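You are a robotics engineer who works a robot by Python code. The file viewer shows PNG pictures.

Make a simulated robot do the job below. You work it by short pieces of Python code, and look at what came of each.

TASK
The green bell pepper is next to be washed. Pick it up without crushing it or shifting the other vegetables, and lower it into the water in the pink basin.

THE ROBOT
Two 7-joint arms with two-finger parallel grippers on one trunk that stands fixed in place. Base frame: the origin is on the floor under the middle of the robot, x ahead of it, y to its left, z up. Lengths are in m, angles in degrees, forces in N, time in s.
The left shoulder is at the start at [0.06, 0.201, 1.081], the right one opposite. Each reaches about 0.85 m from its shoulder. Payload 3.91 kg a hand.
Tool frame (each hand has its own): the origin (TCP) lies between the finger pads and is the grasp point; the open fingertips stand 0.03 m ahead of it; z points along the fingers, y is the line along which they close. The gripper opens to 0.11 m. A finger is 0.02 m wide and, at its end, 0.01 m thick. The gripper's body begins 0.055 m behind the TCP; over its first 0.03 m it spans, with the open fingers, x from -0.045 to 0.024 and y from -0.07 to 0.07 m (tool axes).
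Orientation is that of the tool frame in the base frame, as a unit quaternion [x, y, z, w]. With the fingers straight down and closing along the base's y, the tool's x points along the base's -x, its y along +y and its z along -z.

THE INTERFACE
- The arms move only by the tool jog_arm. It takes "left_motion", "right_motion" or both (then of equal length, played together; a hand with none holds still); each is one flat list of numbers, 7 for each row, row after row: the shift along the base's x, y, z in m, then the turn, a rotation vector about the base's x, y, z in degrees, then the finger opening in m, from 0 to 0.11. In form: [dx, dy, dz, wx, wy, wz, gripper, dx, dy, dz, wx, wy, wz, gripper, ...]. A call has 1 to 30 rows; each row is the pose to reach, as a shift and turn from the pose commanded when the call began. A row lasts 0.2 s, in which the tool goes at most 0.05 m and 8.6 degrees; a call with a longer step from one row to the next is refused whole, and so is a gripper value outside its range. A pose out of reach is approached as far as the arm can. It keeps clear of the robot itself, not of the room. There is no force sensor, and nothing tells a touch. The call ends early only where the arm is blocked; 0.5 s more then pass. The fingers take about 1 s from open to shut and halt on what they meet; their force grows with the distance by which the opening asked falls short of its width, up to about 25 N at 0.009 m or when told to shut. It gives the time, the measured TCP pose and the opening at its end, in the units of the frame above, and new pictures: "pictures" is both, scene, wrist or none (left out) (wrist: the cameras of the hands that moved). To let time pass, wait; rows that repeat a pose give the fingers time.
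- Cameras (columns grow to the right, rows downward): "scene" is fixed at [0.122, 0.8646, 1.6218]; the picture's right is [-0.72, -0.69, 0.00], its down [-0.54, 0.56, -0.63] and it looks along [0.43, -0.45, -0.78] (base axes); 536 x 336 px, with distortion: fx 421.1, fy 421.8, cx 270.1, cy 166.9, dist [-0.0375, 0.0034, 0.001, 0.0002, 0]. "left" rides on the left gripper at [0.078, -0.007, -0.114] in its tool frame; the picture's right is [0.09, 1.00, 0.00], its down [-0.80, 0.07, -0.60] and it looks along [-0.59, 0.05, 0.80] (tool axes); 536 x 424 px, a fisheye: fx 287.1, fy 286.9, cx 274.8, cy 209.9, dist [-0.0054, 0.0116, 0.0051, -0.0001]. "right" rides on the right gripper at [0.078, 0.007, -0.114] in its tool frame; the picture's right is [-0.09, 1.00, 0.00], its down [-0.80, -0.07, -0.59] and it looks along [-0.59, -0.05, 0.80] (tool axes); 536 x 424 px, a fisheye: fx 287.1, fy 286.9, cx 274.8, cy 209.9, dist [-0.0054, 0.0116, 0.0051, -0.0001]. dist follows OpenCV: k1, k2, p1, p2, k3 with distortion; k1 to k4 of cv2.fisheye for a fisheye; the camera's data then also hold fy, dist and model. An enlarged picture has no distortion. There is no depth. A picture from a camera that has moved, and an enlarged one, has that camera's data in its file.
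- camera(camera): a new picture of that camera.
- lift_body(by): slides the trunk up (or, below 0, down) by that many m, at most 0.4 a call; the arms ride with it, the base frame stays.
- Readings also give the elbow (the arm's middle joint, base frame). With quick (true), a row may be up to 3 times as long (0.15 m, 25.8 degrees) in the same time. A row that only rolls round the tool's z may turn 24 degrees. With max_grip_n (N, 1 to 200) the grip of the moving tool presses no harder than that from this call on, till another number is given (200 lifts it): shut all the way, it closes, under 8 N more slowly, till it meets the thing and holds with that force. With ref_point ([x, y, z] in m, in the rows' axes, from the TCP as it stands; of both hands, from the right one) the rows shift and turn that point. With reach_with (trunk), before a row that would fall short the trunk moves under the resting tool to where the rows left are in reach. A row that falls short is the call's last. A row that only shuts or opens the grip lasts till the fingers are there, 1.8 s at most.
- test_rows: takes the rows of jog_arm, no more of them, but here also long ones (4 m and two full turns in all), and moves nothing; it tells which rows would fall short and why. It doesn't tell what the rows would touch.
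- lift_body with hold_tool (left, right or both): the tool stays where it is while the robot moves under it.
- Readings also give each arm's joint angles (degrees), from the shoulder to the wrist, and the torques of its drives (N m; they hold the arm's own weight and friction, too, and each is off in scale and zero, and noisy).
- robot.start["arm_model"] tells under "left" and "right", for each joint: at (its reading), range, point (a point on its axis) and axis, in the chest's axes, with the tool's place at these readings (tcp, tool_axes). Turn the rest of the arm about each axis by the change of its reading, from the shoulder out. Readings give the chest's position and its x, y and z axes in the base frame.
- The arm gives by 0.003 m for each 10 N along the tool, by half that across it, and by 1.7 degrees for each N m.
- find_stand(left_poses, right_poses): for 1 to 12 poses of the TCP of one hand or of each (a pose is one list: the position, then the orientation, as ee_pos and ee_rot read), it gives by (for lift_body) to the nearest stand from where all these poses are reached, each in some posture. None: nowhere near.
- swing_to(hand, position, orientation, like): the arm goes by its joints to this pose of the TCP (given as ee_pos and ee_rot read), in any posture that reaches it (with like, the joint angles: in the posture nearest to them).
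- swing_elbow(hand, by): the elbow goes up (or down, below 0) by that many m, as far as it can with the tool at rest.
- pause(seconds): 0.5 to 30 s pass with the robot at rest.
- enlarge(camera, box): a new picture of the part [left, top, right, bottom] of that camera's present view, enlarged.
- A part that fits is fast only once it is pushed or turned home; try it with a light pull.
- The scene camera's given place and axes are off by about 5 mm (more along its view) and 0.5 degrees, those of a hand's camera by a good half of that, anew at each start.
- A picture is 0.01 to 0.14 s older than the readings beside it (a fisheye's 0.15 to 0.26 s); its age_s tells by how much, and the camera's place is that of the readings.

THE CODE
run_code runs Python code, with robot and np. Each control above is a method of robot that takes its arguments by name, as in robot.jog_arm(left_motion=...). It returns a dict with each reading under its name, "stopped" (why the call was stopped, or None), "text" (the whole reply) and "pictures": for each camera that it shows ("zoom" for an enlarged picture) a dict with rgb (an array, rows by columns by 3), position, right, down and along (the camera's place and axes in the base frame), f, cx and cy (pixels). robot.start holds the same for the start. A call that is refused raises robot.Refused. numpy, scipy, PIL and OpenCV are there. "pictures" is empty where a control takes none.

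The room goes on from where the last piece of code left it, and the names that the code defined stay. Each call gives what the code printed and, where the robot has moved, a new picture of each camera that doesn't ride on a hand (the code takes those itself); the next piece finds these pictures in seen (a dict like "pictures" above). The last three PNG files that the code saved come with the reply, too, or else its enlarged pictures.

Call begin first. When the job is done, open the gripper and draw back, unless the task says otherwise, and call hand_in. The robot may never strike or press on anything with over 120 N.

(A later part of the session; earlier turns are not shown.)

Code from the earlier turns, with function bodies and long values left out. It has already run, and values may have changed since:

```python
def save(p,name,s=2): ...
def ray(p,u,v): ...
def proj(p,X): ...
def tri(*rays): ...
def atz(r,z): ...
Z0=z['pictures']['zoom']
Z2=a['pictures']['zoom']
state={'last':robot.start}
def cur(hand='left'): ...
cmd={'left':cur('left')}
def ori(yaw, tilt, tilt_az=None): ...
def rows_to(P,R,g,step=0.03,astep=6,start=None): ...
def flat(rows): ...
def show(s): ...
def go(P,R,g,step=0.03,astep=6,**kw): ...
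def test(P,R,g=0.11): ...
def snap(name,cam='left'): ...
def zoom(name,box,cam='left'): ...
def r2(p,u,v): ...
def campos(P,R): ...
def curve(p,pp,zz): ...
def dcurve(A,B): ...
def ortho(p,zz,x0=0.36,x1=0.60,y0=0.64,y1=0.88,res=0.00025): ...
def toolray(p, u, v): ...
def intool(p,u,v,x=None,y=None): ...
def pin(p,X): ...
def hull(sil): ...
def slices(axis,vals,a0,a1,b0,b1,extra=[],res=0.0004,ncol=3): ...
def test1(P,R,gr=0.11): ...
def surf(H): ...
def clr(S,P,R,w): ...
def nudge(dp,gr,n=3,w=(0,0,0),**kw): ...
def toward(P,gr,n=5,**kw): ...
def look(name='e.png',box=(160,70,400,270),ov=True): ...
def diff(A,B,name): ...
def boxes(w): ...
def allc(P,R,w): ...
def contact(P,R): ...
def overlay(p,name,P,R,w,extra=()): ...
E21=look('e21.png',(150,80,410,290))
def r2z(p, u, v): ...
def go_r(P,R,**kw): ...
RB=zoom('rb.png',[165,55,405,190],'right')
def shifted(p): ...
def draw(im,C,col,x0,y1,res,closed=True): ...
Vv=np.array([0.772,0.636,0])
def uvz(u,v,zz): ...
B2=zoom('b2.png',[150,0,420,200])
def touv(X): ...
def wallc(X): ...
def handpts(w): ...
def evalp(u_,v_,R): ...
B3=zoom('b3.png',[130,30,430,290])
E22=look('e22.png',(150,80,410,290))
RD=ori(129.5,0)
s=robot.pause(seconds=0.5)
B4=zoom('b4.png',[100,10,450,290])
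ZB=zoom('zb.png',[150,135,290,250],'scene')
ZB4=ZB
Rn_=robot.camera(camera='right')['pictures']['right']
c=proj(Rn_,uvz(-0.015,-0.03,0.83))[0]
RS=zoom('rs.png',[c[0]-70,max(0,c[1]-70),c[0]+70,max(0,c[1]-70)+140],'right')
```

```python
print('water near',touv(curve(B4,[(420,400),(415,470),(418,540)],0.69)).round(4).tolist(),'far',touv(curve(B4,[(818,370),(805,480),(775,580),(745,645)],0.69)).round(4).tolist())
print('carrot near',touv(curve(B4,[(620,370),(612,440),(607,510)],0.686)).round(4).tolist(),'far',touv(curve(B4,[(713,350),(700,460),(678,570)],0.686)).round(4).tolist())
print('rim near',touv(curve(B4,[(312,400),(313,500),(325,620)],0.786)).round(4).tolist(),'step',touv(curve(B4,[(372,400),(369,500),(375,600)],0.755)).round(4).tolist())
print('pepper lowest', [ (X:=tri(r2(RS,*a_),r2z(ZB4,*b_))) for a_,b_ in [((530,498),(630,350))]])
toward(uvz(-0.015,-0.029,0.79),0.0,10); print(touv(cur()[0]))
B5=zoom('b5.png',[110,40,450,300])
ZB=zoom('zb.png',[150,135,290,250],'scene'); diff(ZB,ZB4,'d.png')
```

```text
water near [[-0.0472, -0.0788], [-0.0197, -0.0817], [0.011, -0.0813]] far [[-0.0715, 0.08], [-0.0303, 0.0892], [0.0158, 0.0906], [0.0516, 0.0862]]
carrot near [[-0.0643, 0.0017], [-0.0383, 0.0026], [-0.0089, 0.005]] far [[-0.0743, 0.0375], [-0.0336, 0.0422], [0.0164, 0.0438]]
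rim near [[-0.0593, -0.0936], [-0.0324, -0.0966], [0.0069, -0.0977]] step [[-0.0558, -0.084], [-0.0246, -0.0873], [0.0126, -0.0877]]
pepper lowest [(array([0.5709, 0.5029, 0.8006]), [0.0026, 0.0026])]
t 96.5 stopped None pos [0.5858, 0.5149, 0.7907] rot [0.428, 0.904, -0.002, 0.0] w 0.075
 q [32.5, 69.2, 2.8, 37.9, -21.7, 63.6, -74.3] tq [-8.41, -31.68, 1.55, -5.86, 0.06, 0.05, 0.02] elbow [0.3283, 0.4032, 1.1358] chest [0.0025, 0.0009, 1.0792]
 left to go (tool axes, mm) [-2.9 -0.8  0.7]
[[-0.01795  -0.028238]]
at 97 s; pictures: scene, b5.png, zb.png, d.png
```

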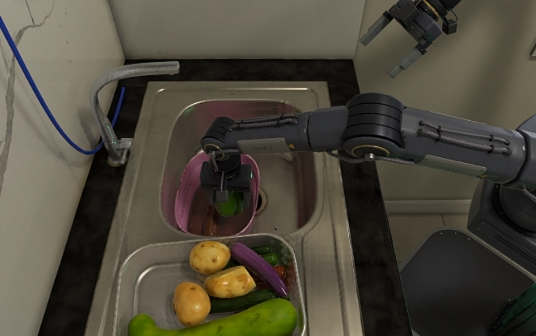

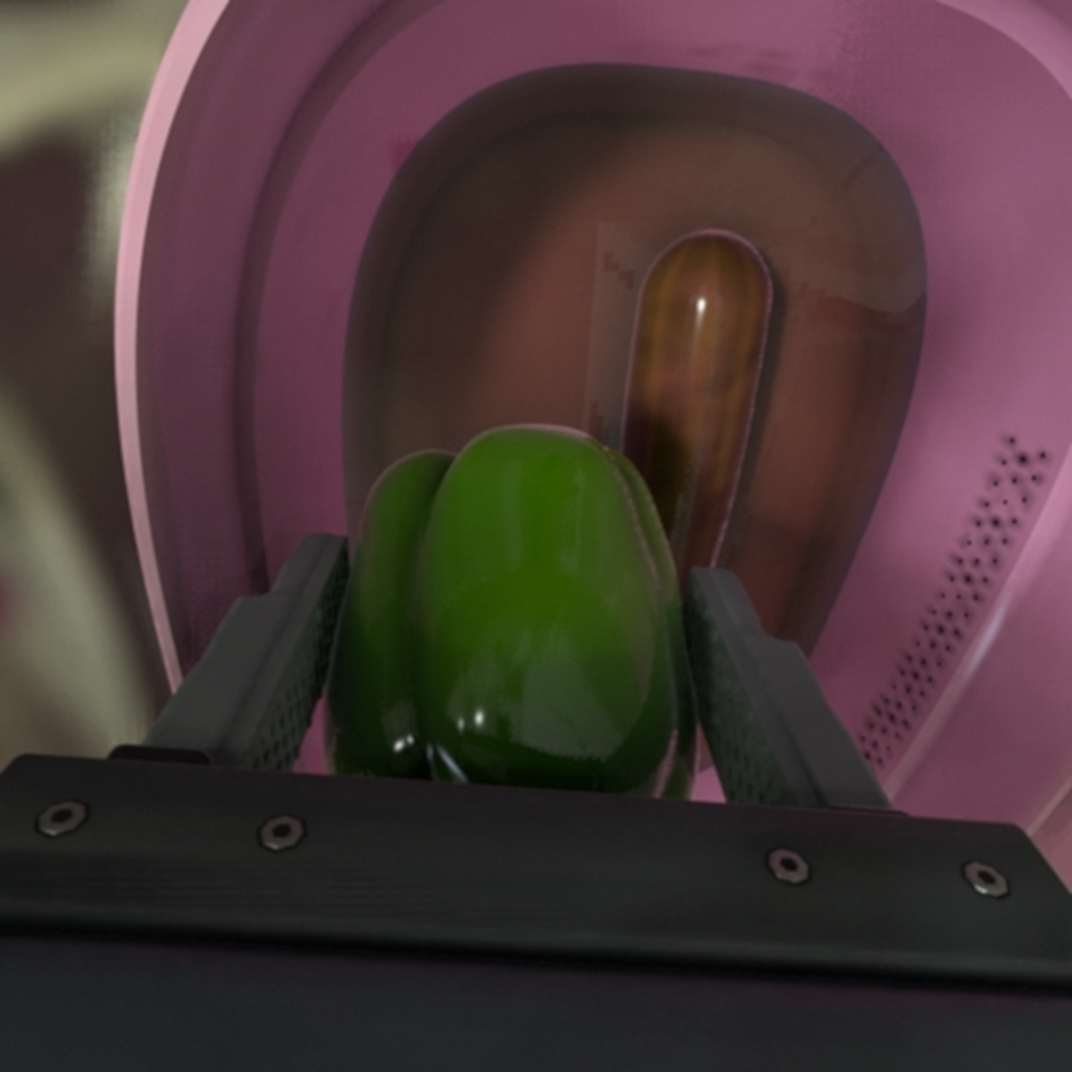

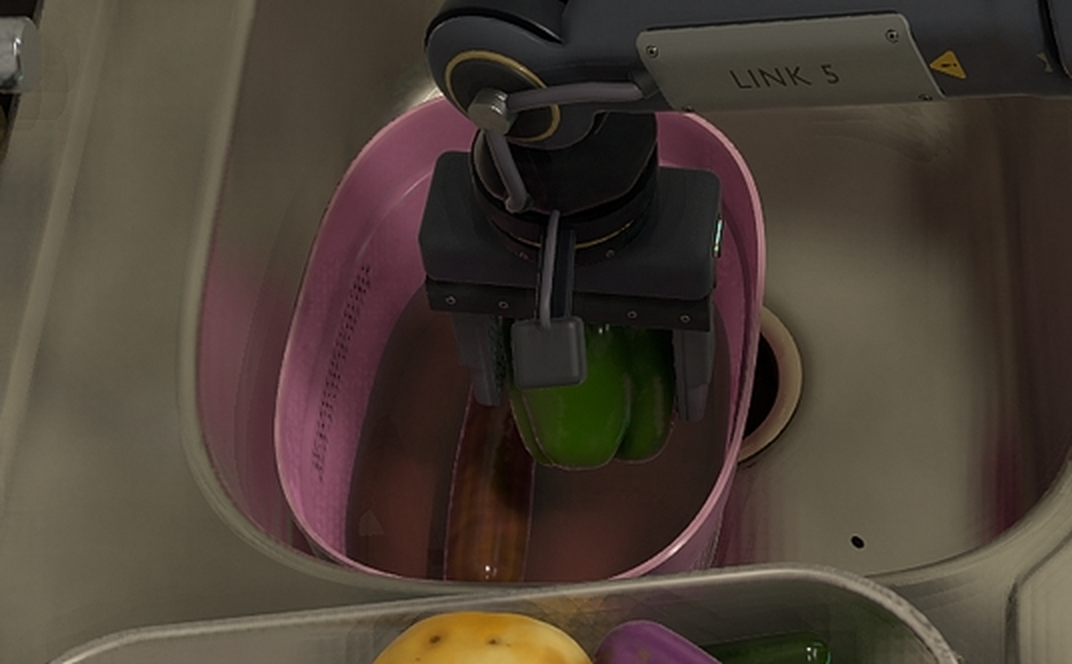

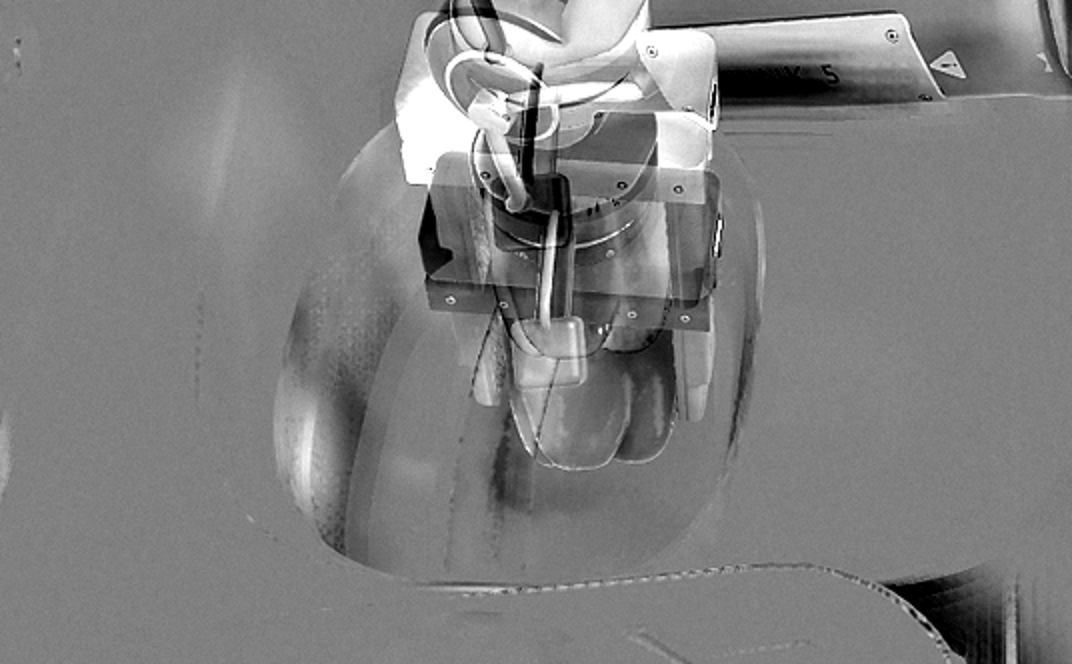

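```python
toward(uvz(-0.015,-0.0305,0.756),0.0,10); print(touv(cur()[0]))
B6=zoom('b6.png',[110,40,450,300])
ZB=zoom('zb.png',[150,135,290,250],'scene'); diff(ZB,ZB4,'d.png')
```

```text
t 99.4 stopped None pos [0.5864, 0.5103, 0.7551] rot [0.428, 0.904, -0.002, 0.0] w 0.075
 q [32.9, 73.6, 2.5, 35.5, -21.8, 61.6, -74.2] tq [-8.38, -31.97, 1.27, -5.72, 0.04, 0.04, 0.02] elbow [0.3349, 0.3983, 1.1111] chest [0.0026, 0.0009, 1.0792]
 left to go (tool axes, mm) [ 1.   0.2 -0.9]
[[-0.0140172 -0.0307004]]
at 99 s; pictures: scene, b6.png, zb.png, d.png
```

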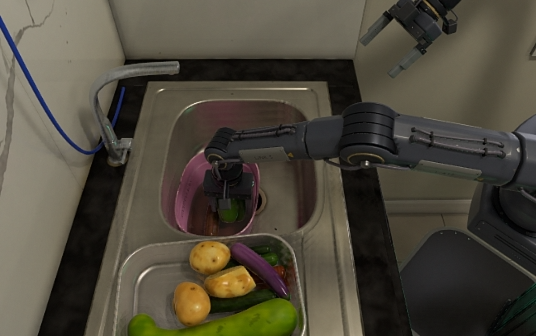

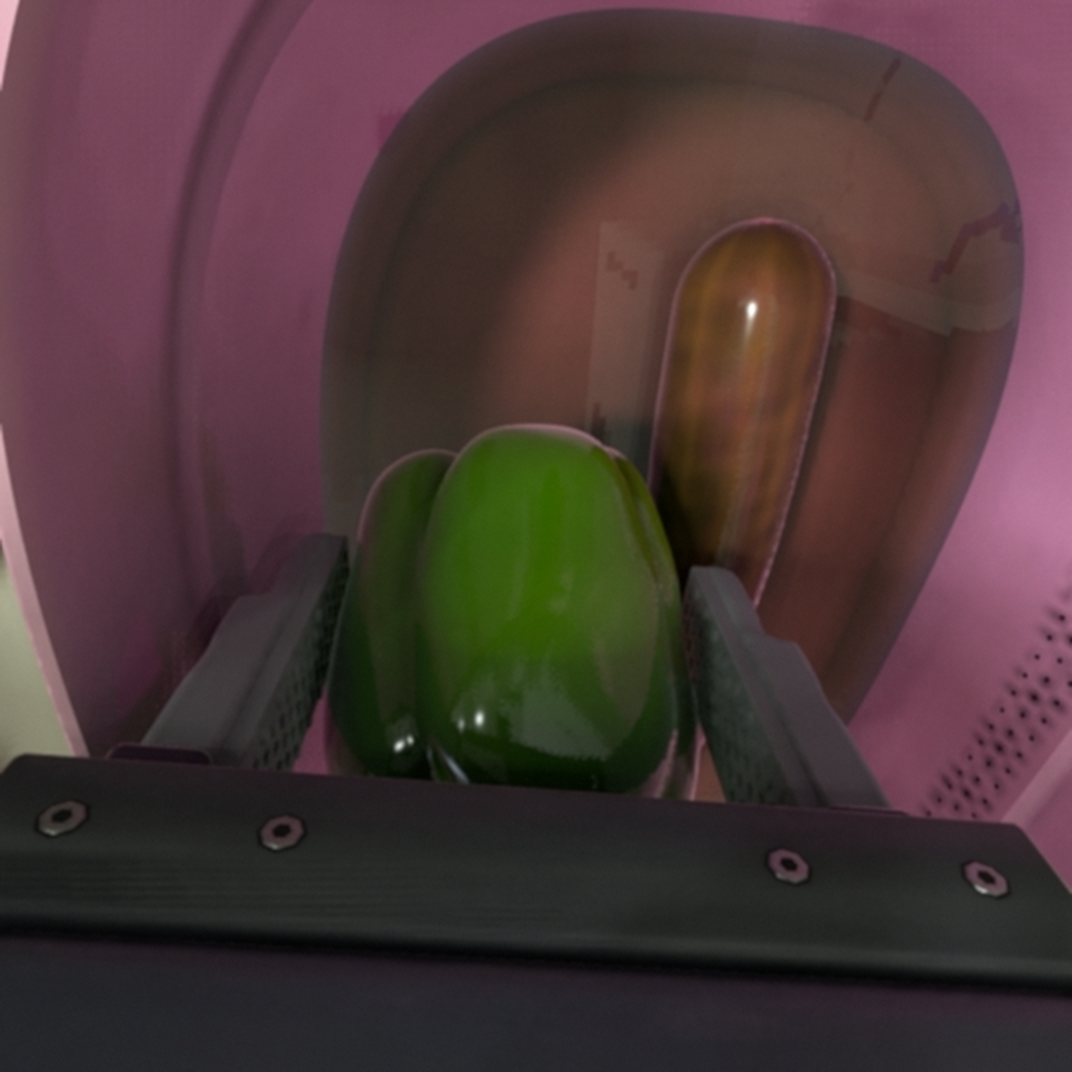

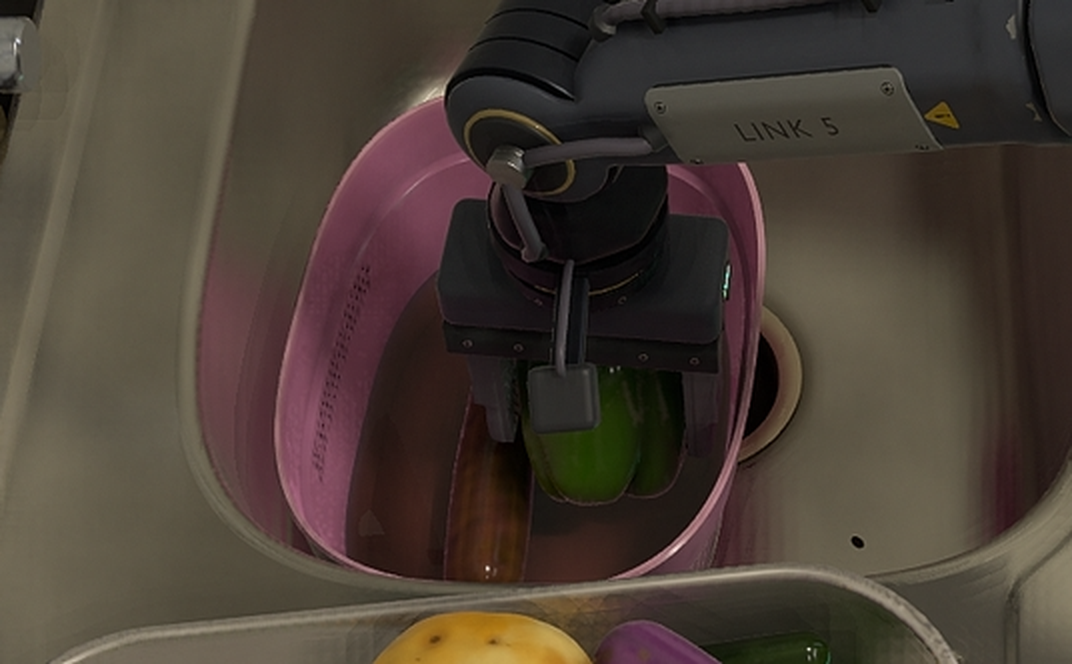

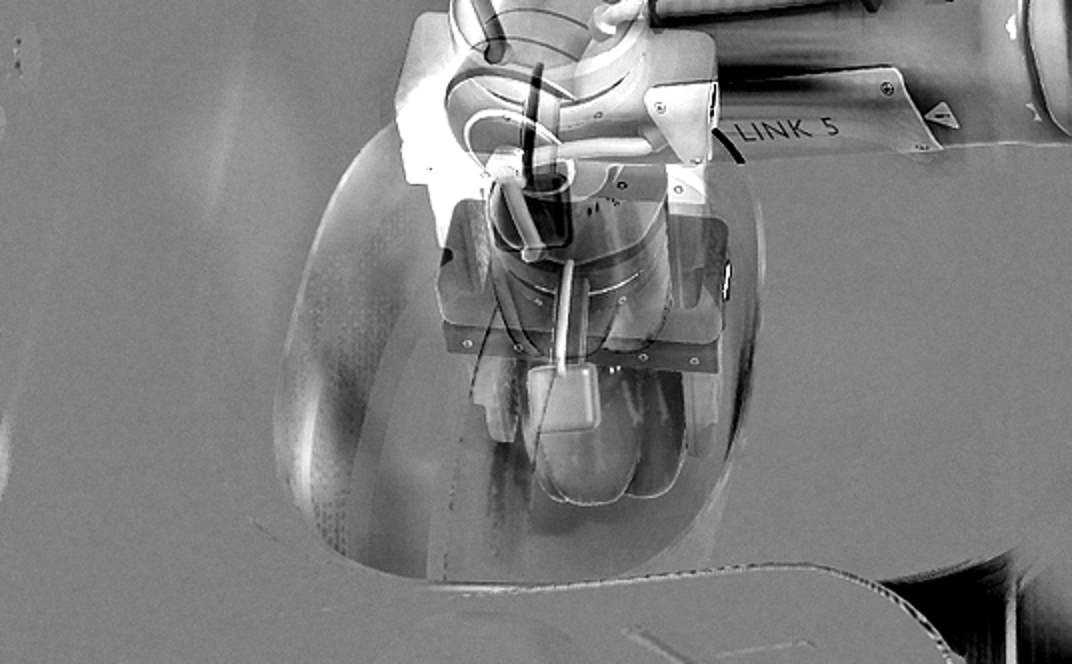

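```python
print('carrot cap centre',tri(r2(B4,667,352),r2(B5,706,293),r2(B6,755,294),r2(B2,325,497)))
for zt in (0.748,0.742):
    toward(uvz(-0.015,-0.0305,zt),0.0,4); print(touv(cur()[0]))
    tq=state['last']['left_joint torques']
    if abs(tq[5]-0.04)>0.2 or abs(tq[3]+5.7)>0.8: print('touch?'); break
B7=zoom('b7.png',[110,40,450,300])
ZB=zoom('zb.png',[150,135,290,250],'scene'); diff(ZB,ZB4,'d.png')
```

```text
carrot cap centre (array([0.5906, 0.5872, 0.6745]), [0.0006, 0.0011, 0.0027, 0.0042])
t 101.1 stopped None pos [0.586, 0.5113, 0.7471] rot [0.428, 0.904, -0.002, 0.0] w 0.075
 q [33.2, 74.5, 2.5, 34.7, -21.8, 61.4, -74.5] tq [-8.46, -31.54, 1.19, -5.73, 0.06, 0.06, 0.03] elbow [0.333, 0.3996, 1.1045] chest [0.0025, 0.0009, 1.0792]
 left to go (tool axes, mm) [-0.  -0.1 -0.9]
[[-0.0150436 -0.0303732]]
t 102.8 stopped None pos [0.5854, 0.5097, 0.7422] rot [0.428, 0.904, -0.002, 0.0] w 0.075
 q [33.3, 75.4, 2.5, 33.8, -21.8, 61.3, -74.6] tq [-8.45, -31.92, 1.21, -5.81, 0.05, 0.05, 0.06] elbow [0.3312, 0.3987, 1.0992] chest [0.0025, 0.0009, 1.0792]
 left to go (tool axes, mm) [0.8 1.3 0.2]
[[-0.01419  -0.031854]]
at 103 s; pictures: scene, b7.png, zb.png, d.png
```

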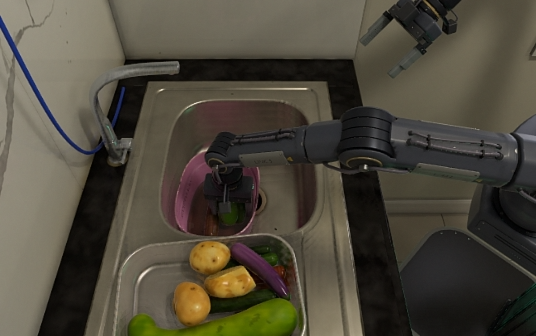

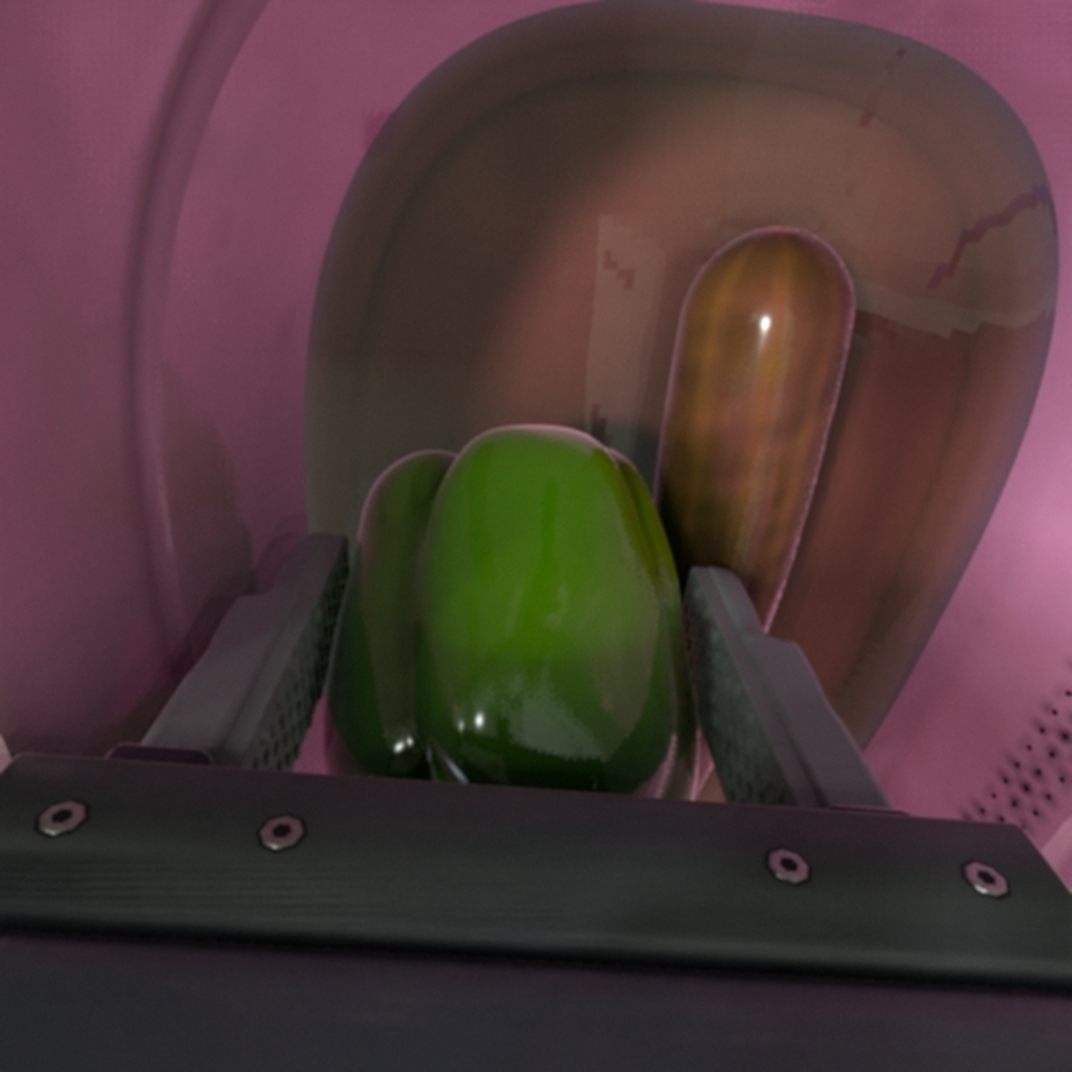

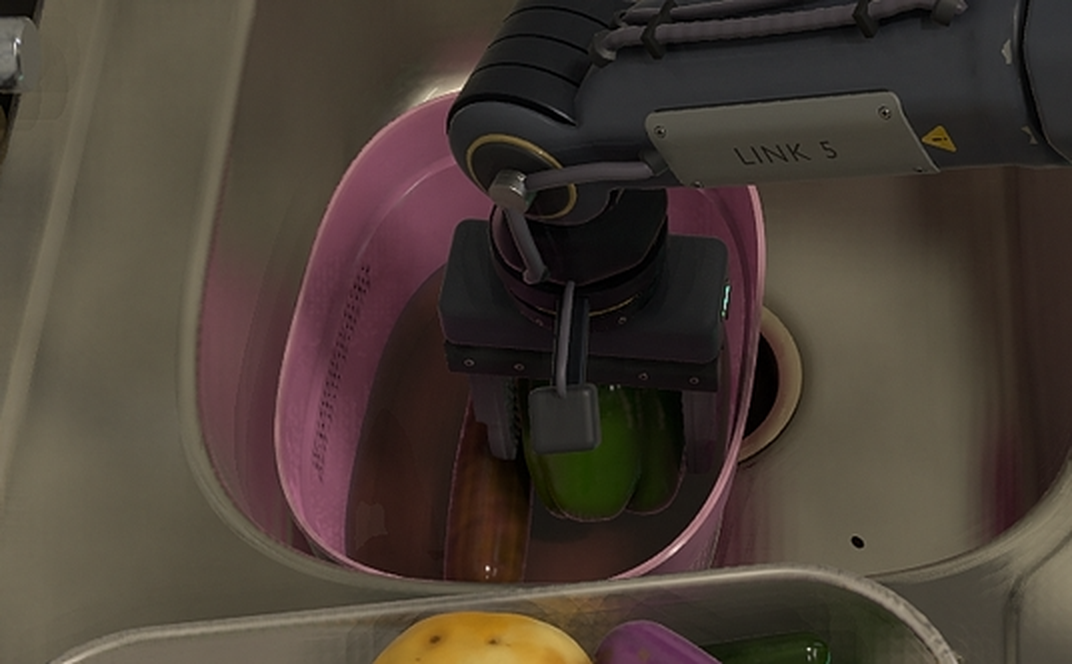

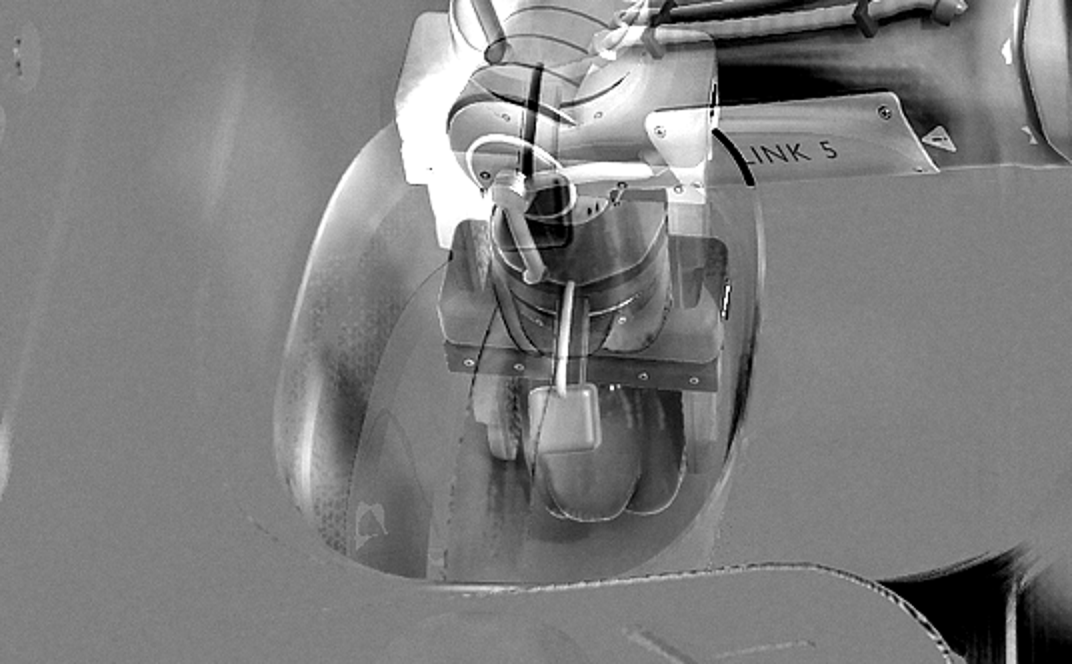

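```python
from scipy.optimize import least_squares
edges=[('B2',B2,(400,562),-1),('B2',B2,(400,434),1),('B3',B3,(380,436),-1),('B3',B3,(370,255),1),('B4',B4,(612,440),-1),('B4',B4,(702,450),1),
('B6',B6,(657,410),-1),('B6',B6,(807,440),1),('B7',B7,(663,440),-1),('B7',B7,(820,470),1),('RS',RS,(450,363),1),('RB',RB,(590,553),1)]
Ls=[]
for nm,p_,q,sg in edges:
    o,d=r2(p_,*q); o2=np.array([touv(o)[0,1],o[2]]); d2=np.array([d@Vv,d[2]]); d2/=np.linalg.norm(d2); n=np.array([-d2[1],d2[0]])
    Ls.append((o2,n,sg)); print(nm,touv(atz((o,d),0.686)).round(4),round(np.degrees(np.arctan2(d2[0],-d2[1])),1))
for sel in (slice(0,10),slice(4,10),slice(0,12)):
    f=least_squares(lambda x:[(o2-x[:2])@n*sg-x[2] for o2,n,sg in Ls[sel]],[0.02,0.686,0.018]); print(f.x.round(4),(f.fun*1000).round(1))
```

```text
B2 [[-0.0398  0.0011]] -2.6
B2 [[-0.0413  0.0389]] 4.0
B3 [[-0.0333 -0.0021]] -10.5
B3 [[-0.0298  0.0362]] 0.1
B4 [[-0.0383  0.0026]] 7.3
B4 [[-0.0377  0.0422]] 14.7
B6 [[-0.0458  0.0028]] 12.3
B6 [[-0.0416  0.0435]] 23.9
B7 [[-0.0424  0.0034]] 13.3
B7 [[-0.0385  0.0442]] 25.5
RS [[-0.0475  0.0508]] 51.9
RB [[-0.0533  0.0481]] 49.0
[0.0191 0.6978 0.0181] [-0.7  0.8  0.7 -1.  -0.2  1.2  0.4 -0.5 -0.1 -0.5]
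[0.0214 0.6901 0.0189] [ 0.3  0.2  0.2 -0.2 -0.5 -0. ]
[0.0201 0.6891 0.0184] [ 0.4  0.1  3.  -2.3 -0.6  2.1 -0.8  1.8 -1.5  2.  -1.9 -2.4]
at 103 s; pictures: none, as the robot has not moved
```

```python
toward(uvz(-0.015,-0.0313,0.7362),0.0,4); print(touv(cur()[0]))
B8=zoom('b8.png',[110,40,450,300])
nudge(np.zeros(3),0.0,4,max_grip_n=3)
nudge(np.zeros(3),0.0,5,max_grip_n=1)
B9=zoom('b9.png',[110,40,450,300])
ZB=zoom('zb.png',[150,135,290,250],'scene')
```

```text
t 104.6 stopped None pos [0.5865, 0.512, 0.7384] rot [0.429, 0.903, 0.002, 0.002] w 0.0749
 q [33.5, 75.8, 2.5, 33.7, -21.8, 60.6, -74.8] tq [-5.4, -26.56, 0.61, -4.7, -0.06, 0.1, 0.01] elbow [0.3355, 0.4004, 1.0976] chest [0.0031, 0.0012, 1.0807]
 left to go (tool axes, mm) [-0.3 -1.8  2.2]
[[-0.015266 -0.029542]]
t 106.1 stopped None pos [0.5869, 0.5124, 0.7385] rot [0.429, 0.903, 0.001, -0.001] w 0.0748
 q [33.3, 76.1, 2.4, 33.1, -21.9, 61.0, -74.8] tq [-5.8, -27.01, -0.02, -4.5, -0.17, 0.12, 0.08] elbow [0.3342, 0.4, 1.0953] chest [0.0031, 0.0012, 1.0807]
t 107.7 stopped None pos [0.587, 0.5124, 0.7385] rot [0.43, 0.903, 0.002, 0.0] w 0.0749
 q [33.3, 76.1, 2.4, 33.1, -21.9, 61.0, -74.8] tq [-5.82, -27.04, -0.05, -4.5, -0.18, 0.14, 0.11] elbow [0.3342, 0.4, 1.0953] chest [0.0031, 0.0012, 1.0807]
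at 108 s; pictures: scene, b8.png, b9.png, zb.png
```

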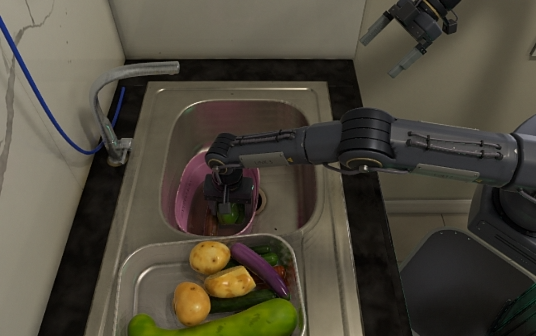

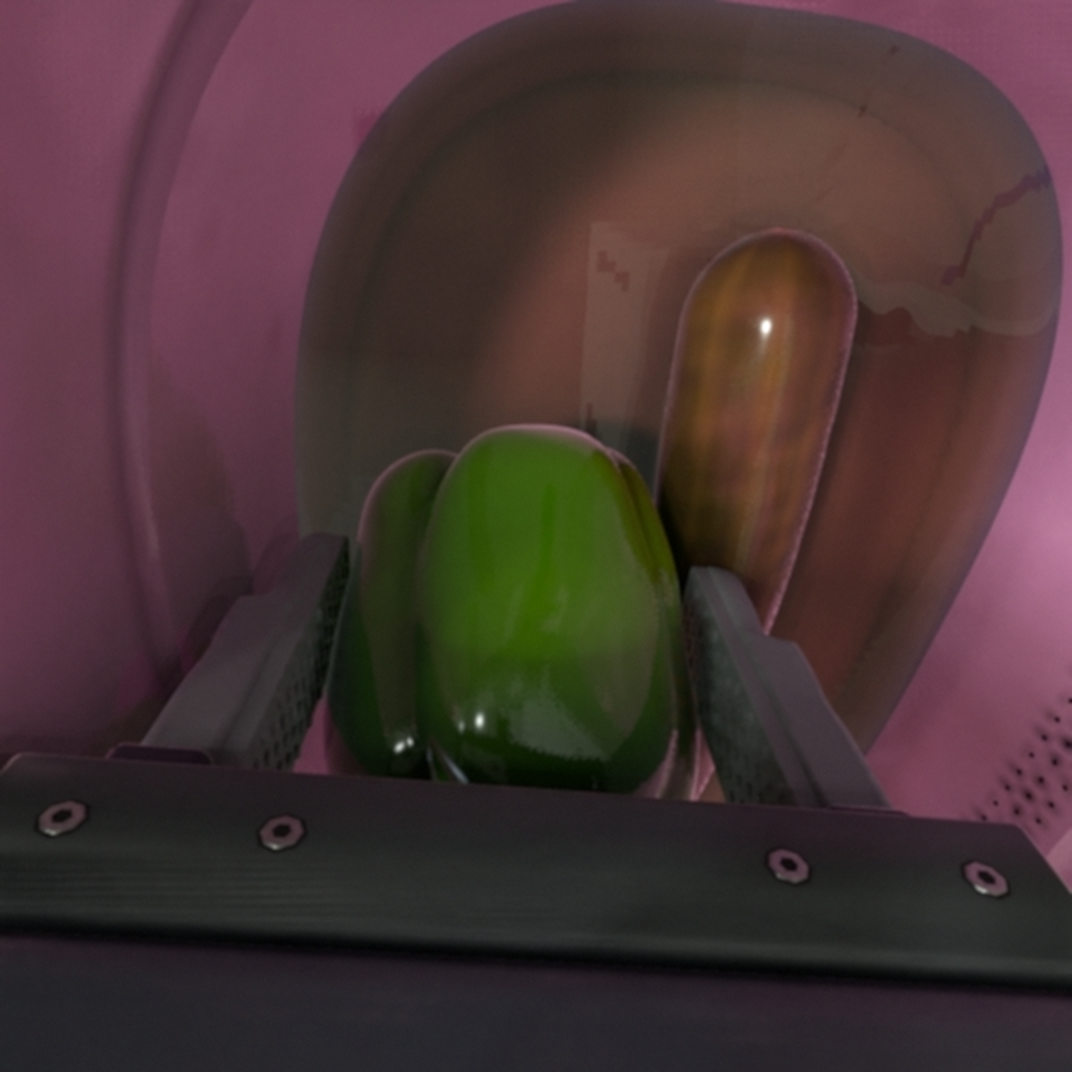

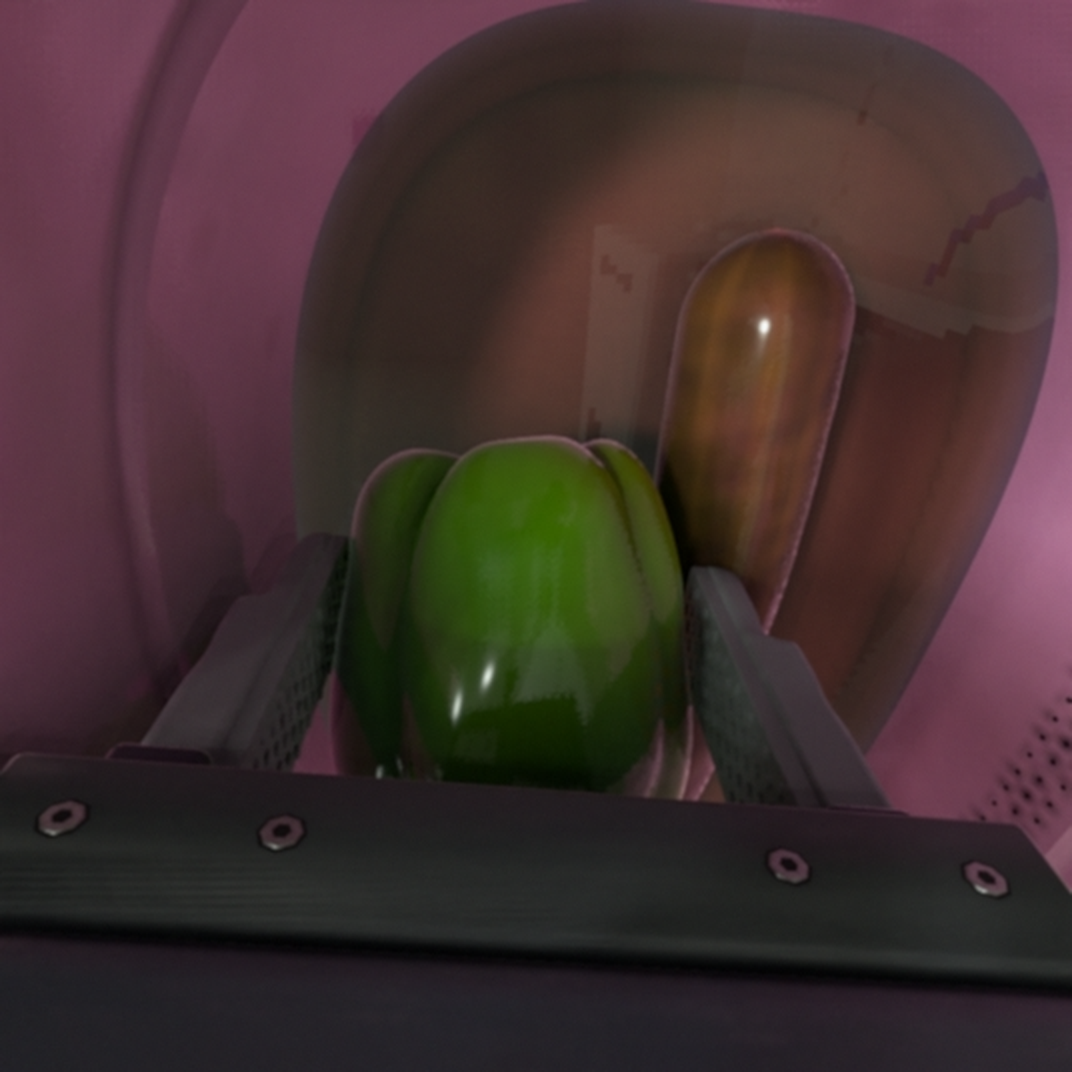

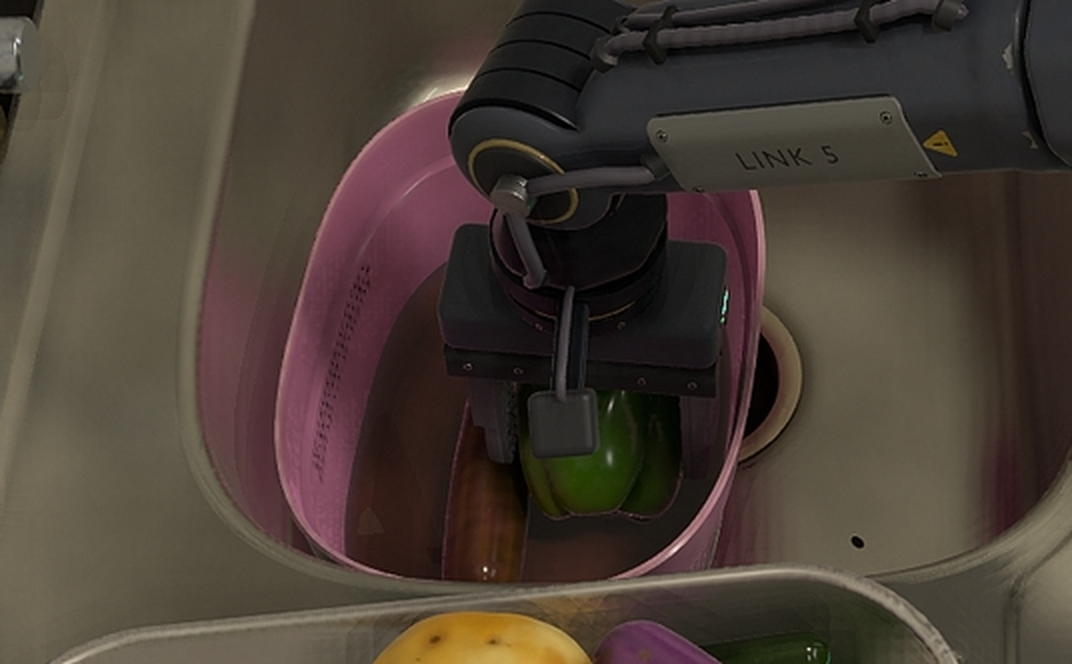

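```python
nudge(np.array([0,0,0.0045])+0.0015*Vv,0.0,4)
nudge(np.zeros(3),0.083,3)
B10=zoom('b10.png',[110,40,450,300])
ZB=zoom('zb.png',[150,135,290,250],'scene'); diff(ZB,ZB4,'d.png')
```

```text
t 109.4 stopped None pos [0.5863, 0.5128, 0.7416] rot [0.429, 0.903, -0.002, -0.002] w 0.0748
 q [33.4, 76.3, 2.5, 32.0, -21.8, 62.4, -75.2] tq [-8.37, -31.72, 1.11, -5.75, 0.05, 0.05, 0.05] elbow [0.3344, 0.3972, 1.0924] chest [0.0035, 0.0017, 1.0807]
t 111.2 stopped None pos [0.5882, 0.5126, 0.7406] rot [0.429, 0.903, -0.002, -0.005] w 0.083
 q [33.4, 76.3, 2.5, 32.0, -21.8, 62.4, -75.1] tq [-8.03, -30.36, 0.93, -5.33, 0.03, 0.05, 0.03] elbow [0.3344, 0.3972, 1.0924] chest [0.0034, 0.0016, 1.0807]
at 111 s; pictures: scene, b10.png, zb.png, d.png
```

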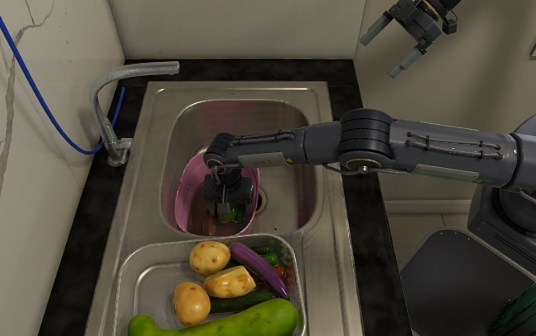

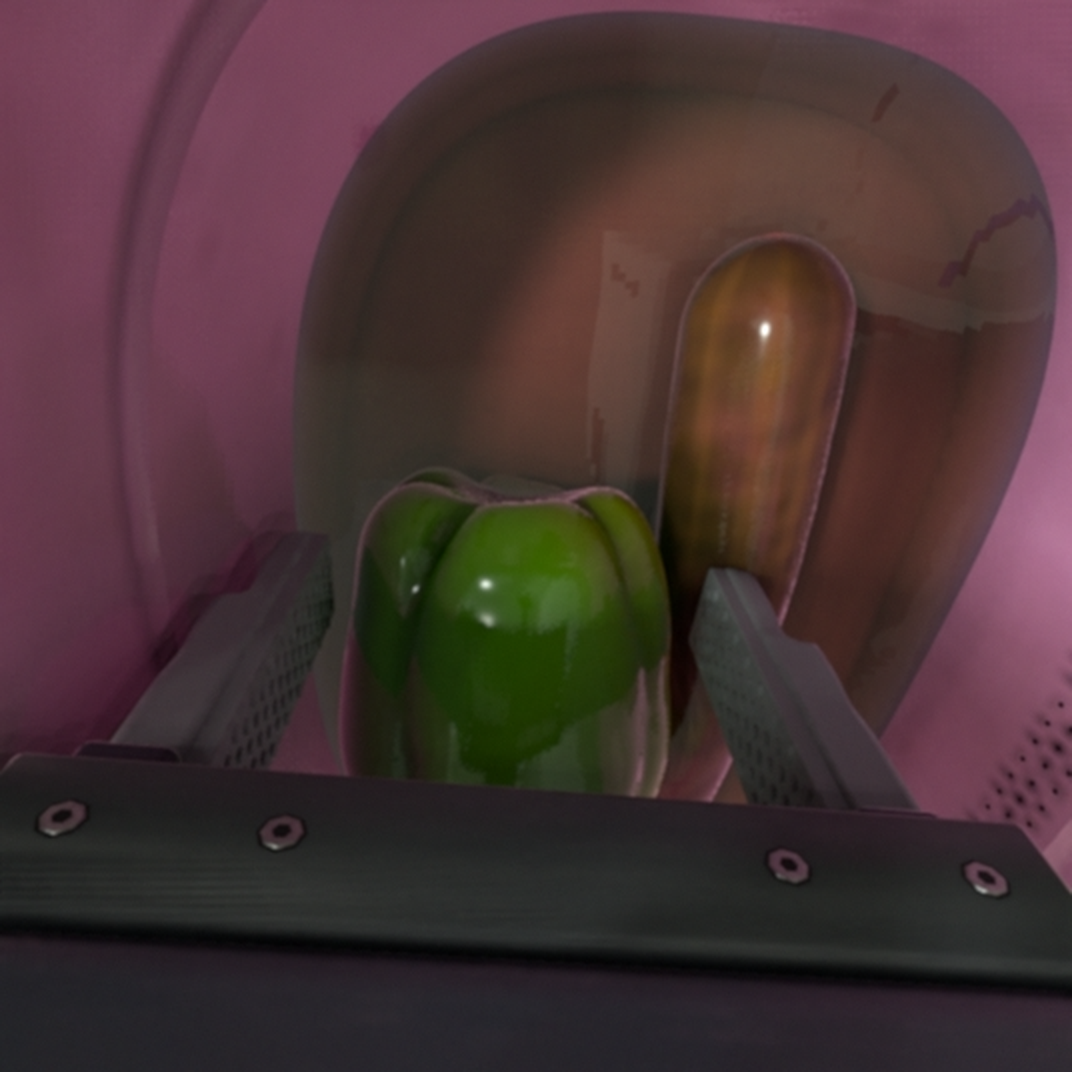

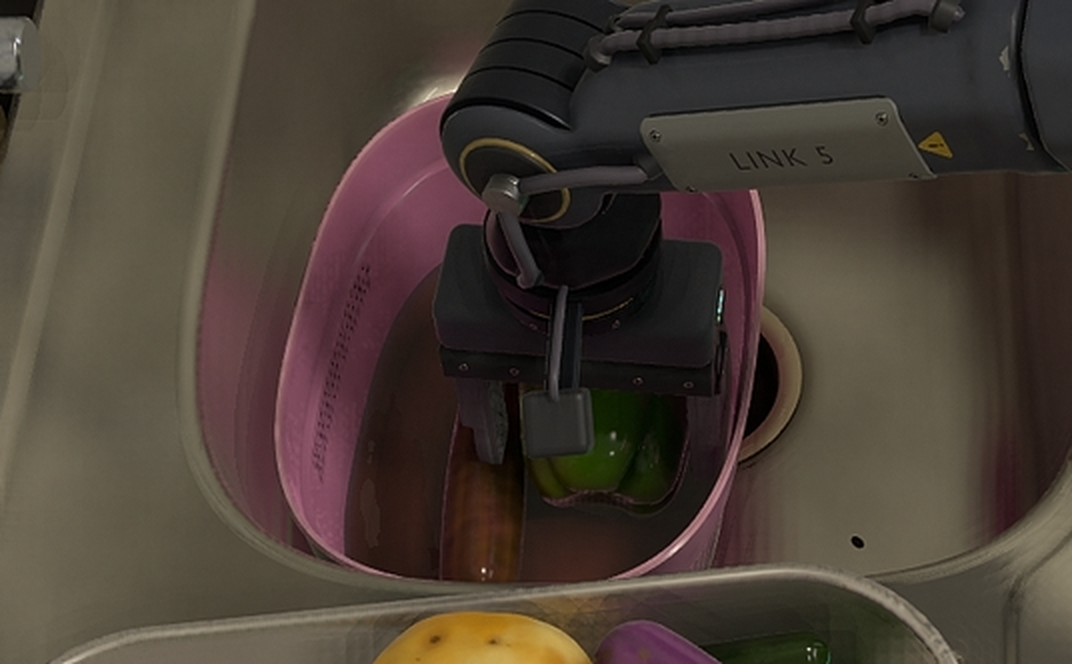

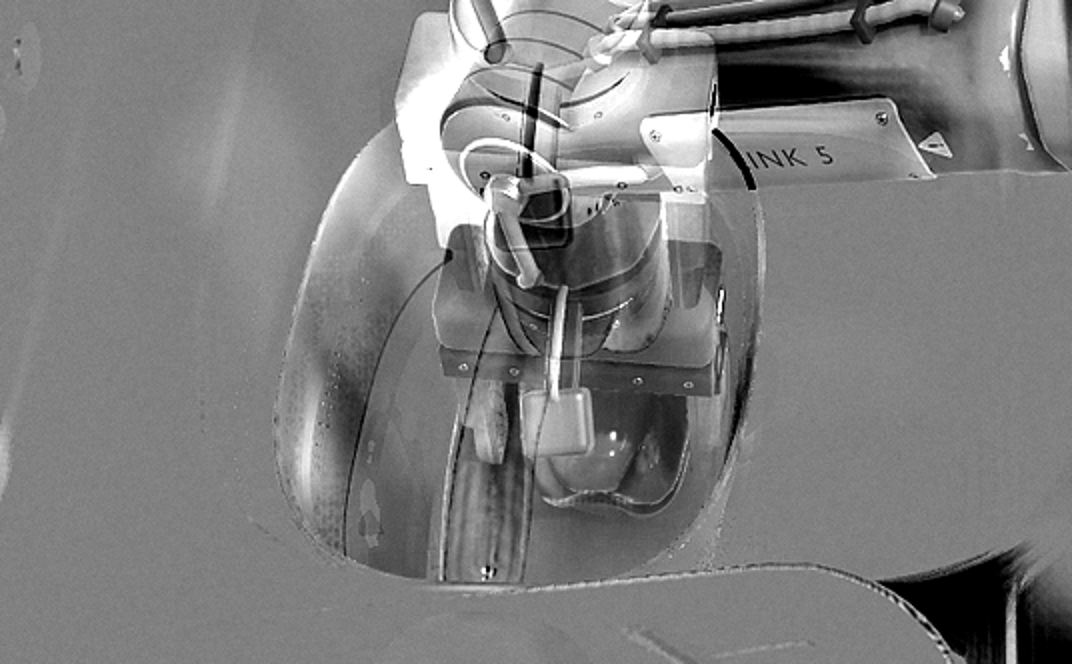

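```python
nudge(np.array([0,0,0.03])+0.001*Vv,0.083,8)
toward(uvz(-0.015,-0.028,0.88),0.083,8)
nudge(np.zeros(3),0.11,2,max_grip_n=200)
cmd['left']=cur()
go(np.array([0.53,0.50,1.0]),ori(129.5,0),0.11,step=0.02)
go(np.array([0.36,0.47,1.11]),ori(170,0),0.11,step=0.025)
go_r([0.4425,0.0521,1.0657],ori(180,0))
s=robot.pause(seconds=3); show(s)
ZF=zoom('zf.png',[150,135,290,250],'scene')
ZF2=zoom('zf2.png',[100,130,320,336],'scene'); diff(ZF2,Z0,'d.png')
```

```text
t 113.5 stopped None pos [0.5875, 0.5137, 0.7691] rot [0.429, 0.903, -0.002, -0.005] w 0.083
 q [32.6, 72.5, 2.5, 34.6, -21.6, 63.8, -74.7] tq [-7.91, -29.85, 1.08, -5.62, 0.03, 0.05, 0.03] elbow [0.3304, 0.3975, 1.1182] chest [0.0034, 0.0016, 1.0807]
t 116.2 stopped None pos [0.5877, 0.5113, 0.8821] rot [0.429, 0.903, -0.002, -0.005] w 0.083
 q [29.5, 60.3, 2.6, 39.7, -21.0, 71.7, -73.9] tq [-7.88, -29.44, 1.34, -5.94, 0.02, 0.04, 0.05] elbow [0.3156, 0.3962, 1.1908] chest [0.0034, 0.0016, 1.0807]
 left to go (tool axes, mm) [1.  1.1 2.1]
t 117.7 stopped None pos [0.5889, 0.511, 0.8822] rot [0.429, 0.903, 0.001, -0.001] w 0.11
 q [29.4, 59.8, 2.5, 40.7, -21.1, 70.8, -73.7] tq [-7.86, -29.32, 1.4, -5.92, 0.01, 0.03, 0.04] elbow [0.3151, 0.392, 1.1908] chest [0.0034, 0.0016, 1.0807]
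t 119.7 stopped None pos [0.5273, 0.501, 1.0] rot [0.427, 0.904, -0.003, 0.001] w 0.11
 q [28.5, 39.2, 2.8, 58.4, -20.2, 74.1, -72.8] tq [-6.49, -24.9, 1.93, -6.18, 0.04, 0.11, 0.02] elbow [0.2472, 0.3868, 1.2944] chest [0.0032, 0.0016, 1.0807]
 err 0.0029 0.37
t 122.0 stopped None pos [0.3598, 0.4706, 1.1114] rot [0.083, 0.997, -0.002, 0.001] w 0.11
 q [26.3, 5.3, -4.1, 88.8, -17.1, 76.0, -37.3] tq [-3.04, -13.77, 2.14, -6.44, 0.06, 0.15, 0.0] elbow [0.0856, 0.3303, 1.3909] chest [0.0027, 0.0014, 1.0807]
 err 0.0015 0.55
every row is in reach
None [0.4405, 0.0504, 1.0647] [0.0, 1.0, 0.002, 0.0] [-34.0, 40.5, 6.9, 81.7, -20.6, 72.3, 48.6] 0.11 [0.3597, 0.4707, 1.1114]
t 128.0 stopped None pos [0.3597, 0.4707, 1.1114] rot [0.084, 0.996, -0.002, 0.001] w 0.11
 q [26.3, 5.3, -4.1, 88.8, -17.1, 75.9, -37.3] tq [-3.27, -14.36, 2.0, -6.06, 0.03, 0.05, 0.04] elbow [0.0904, 0.3304, 1.3933] chest [0.0022, 0.0016, 1.081]
at 128 s; pictures: scene, zf.png, zf2.png, d.png
```

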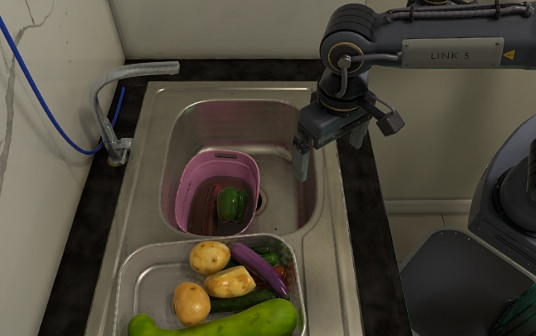

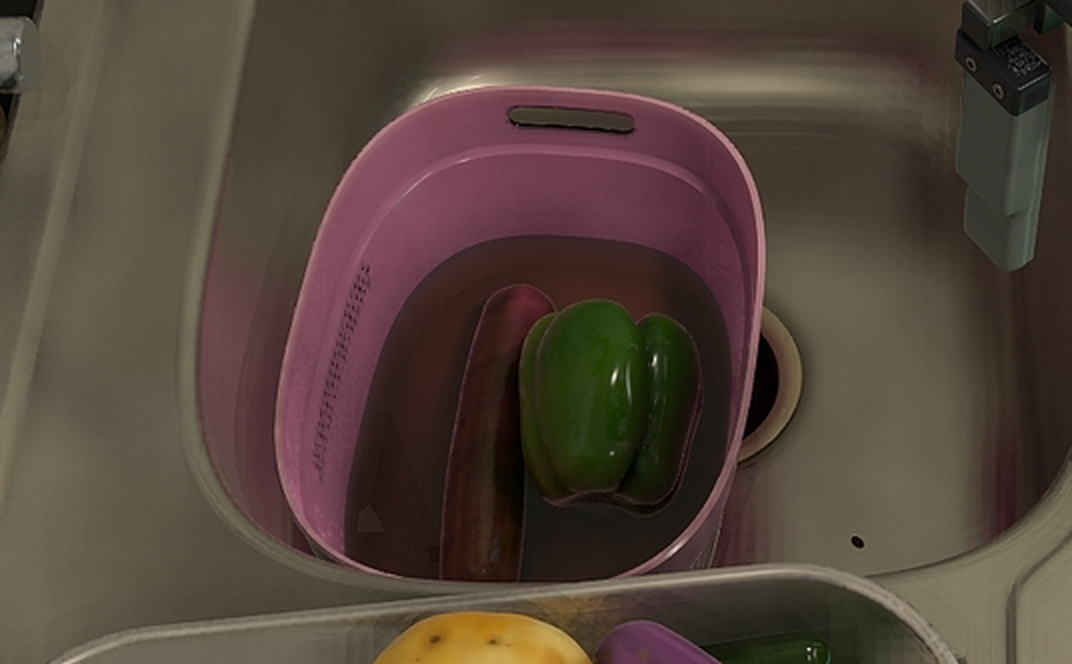

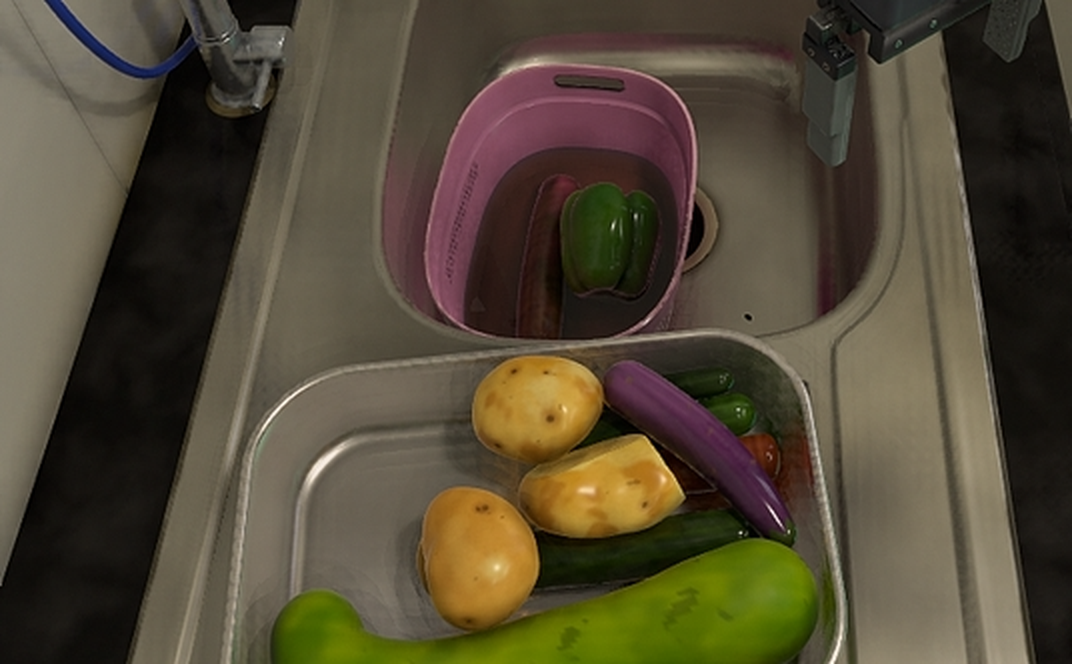

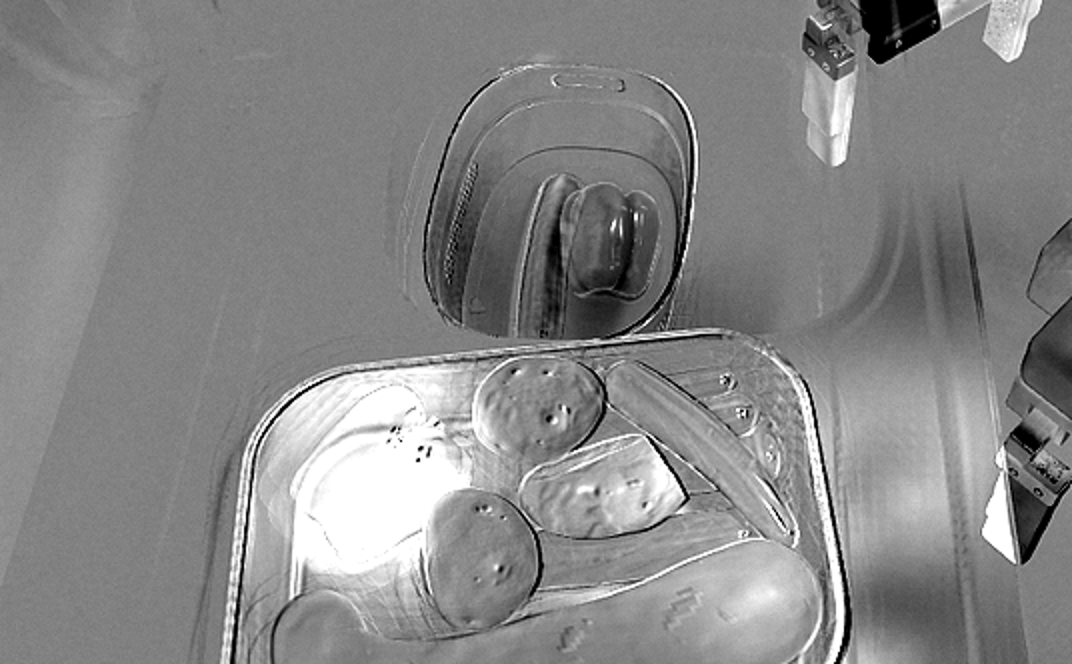

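Request:
hand_in()

```text
Handed in.
```

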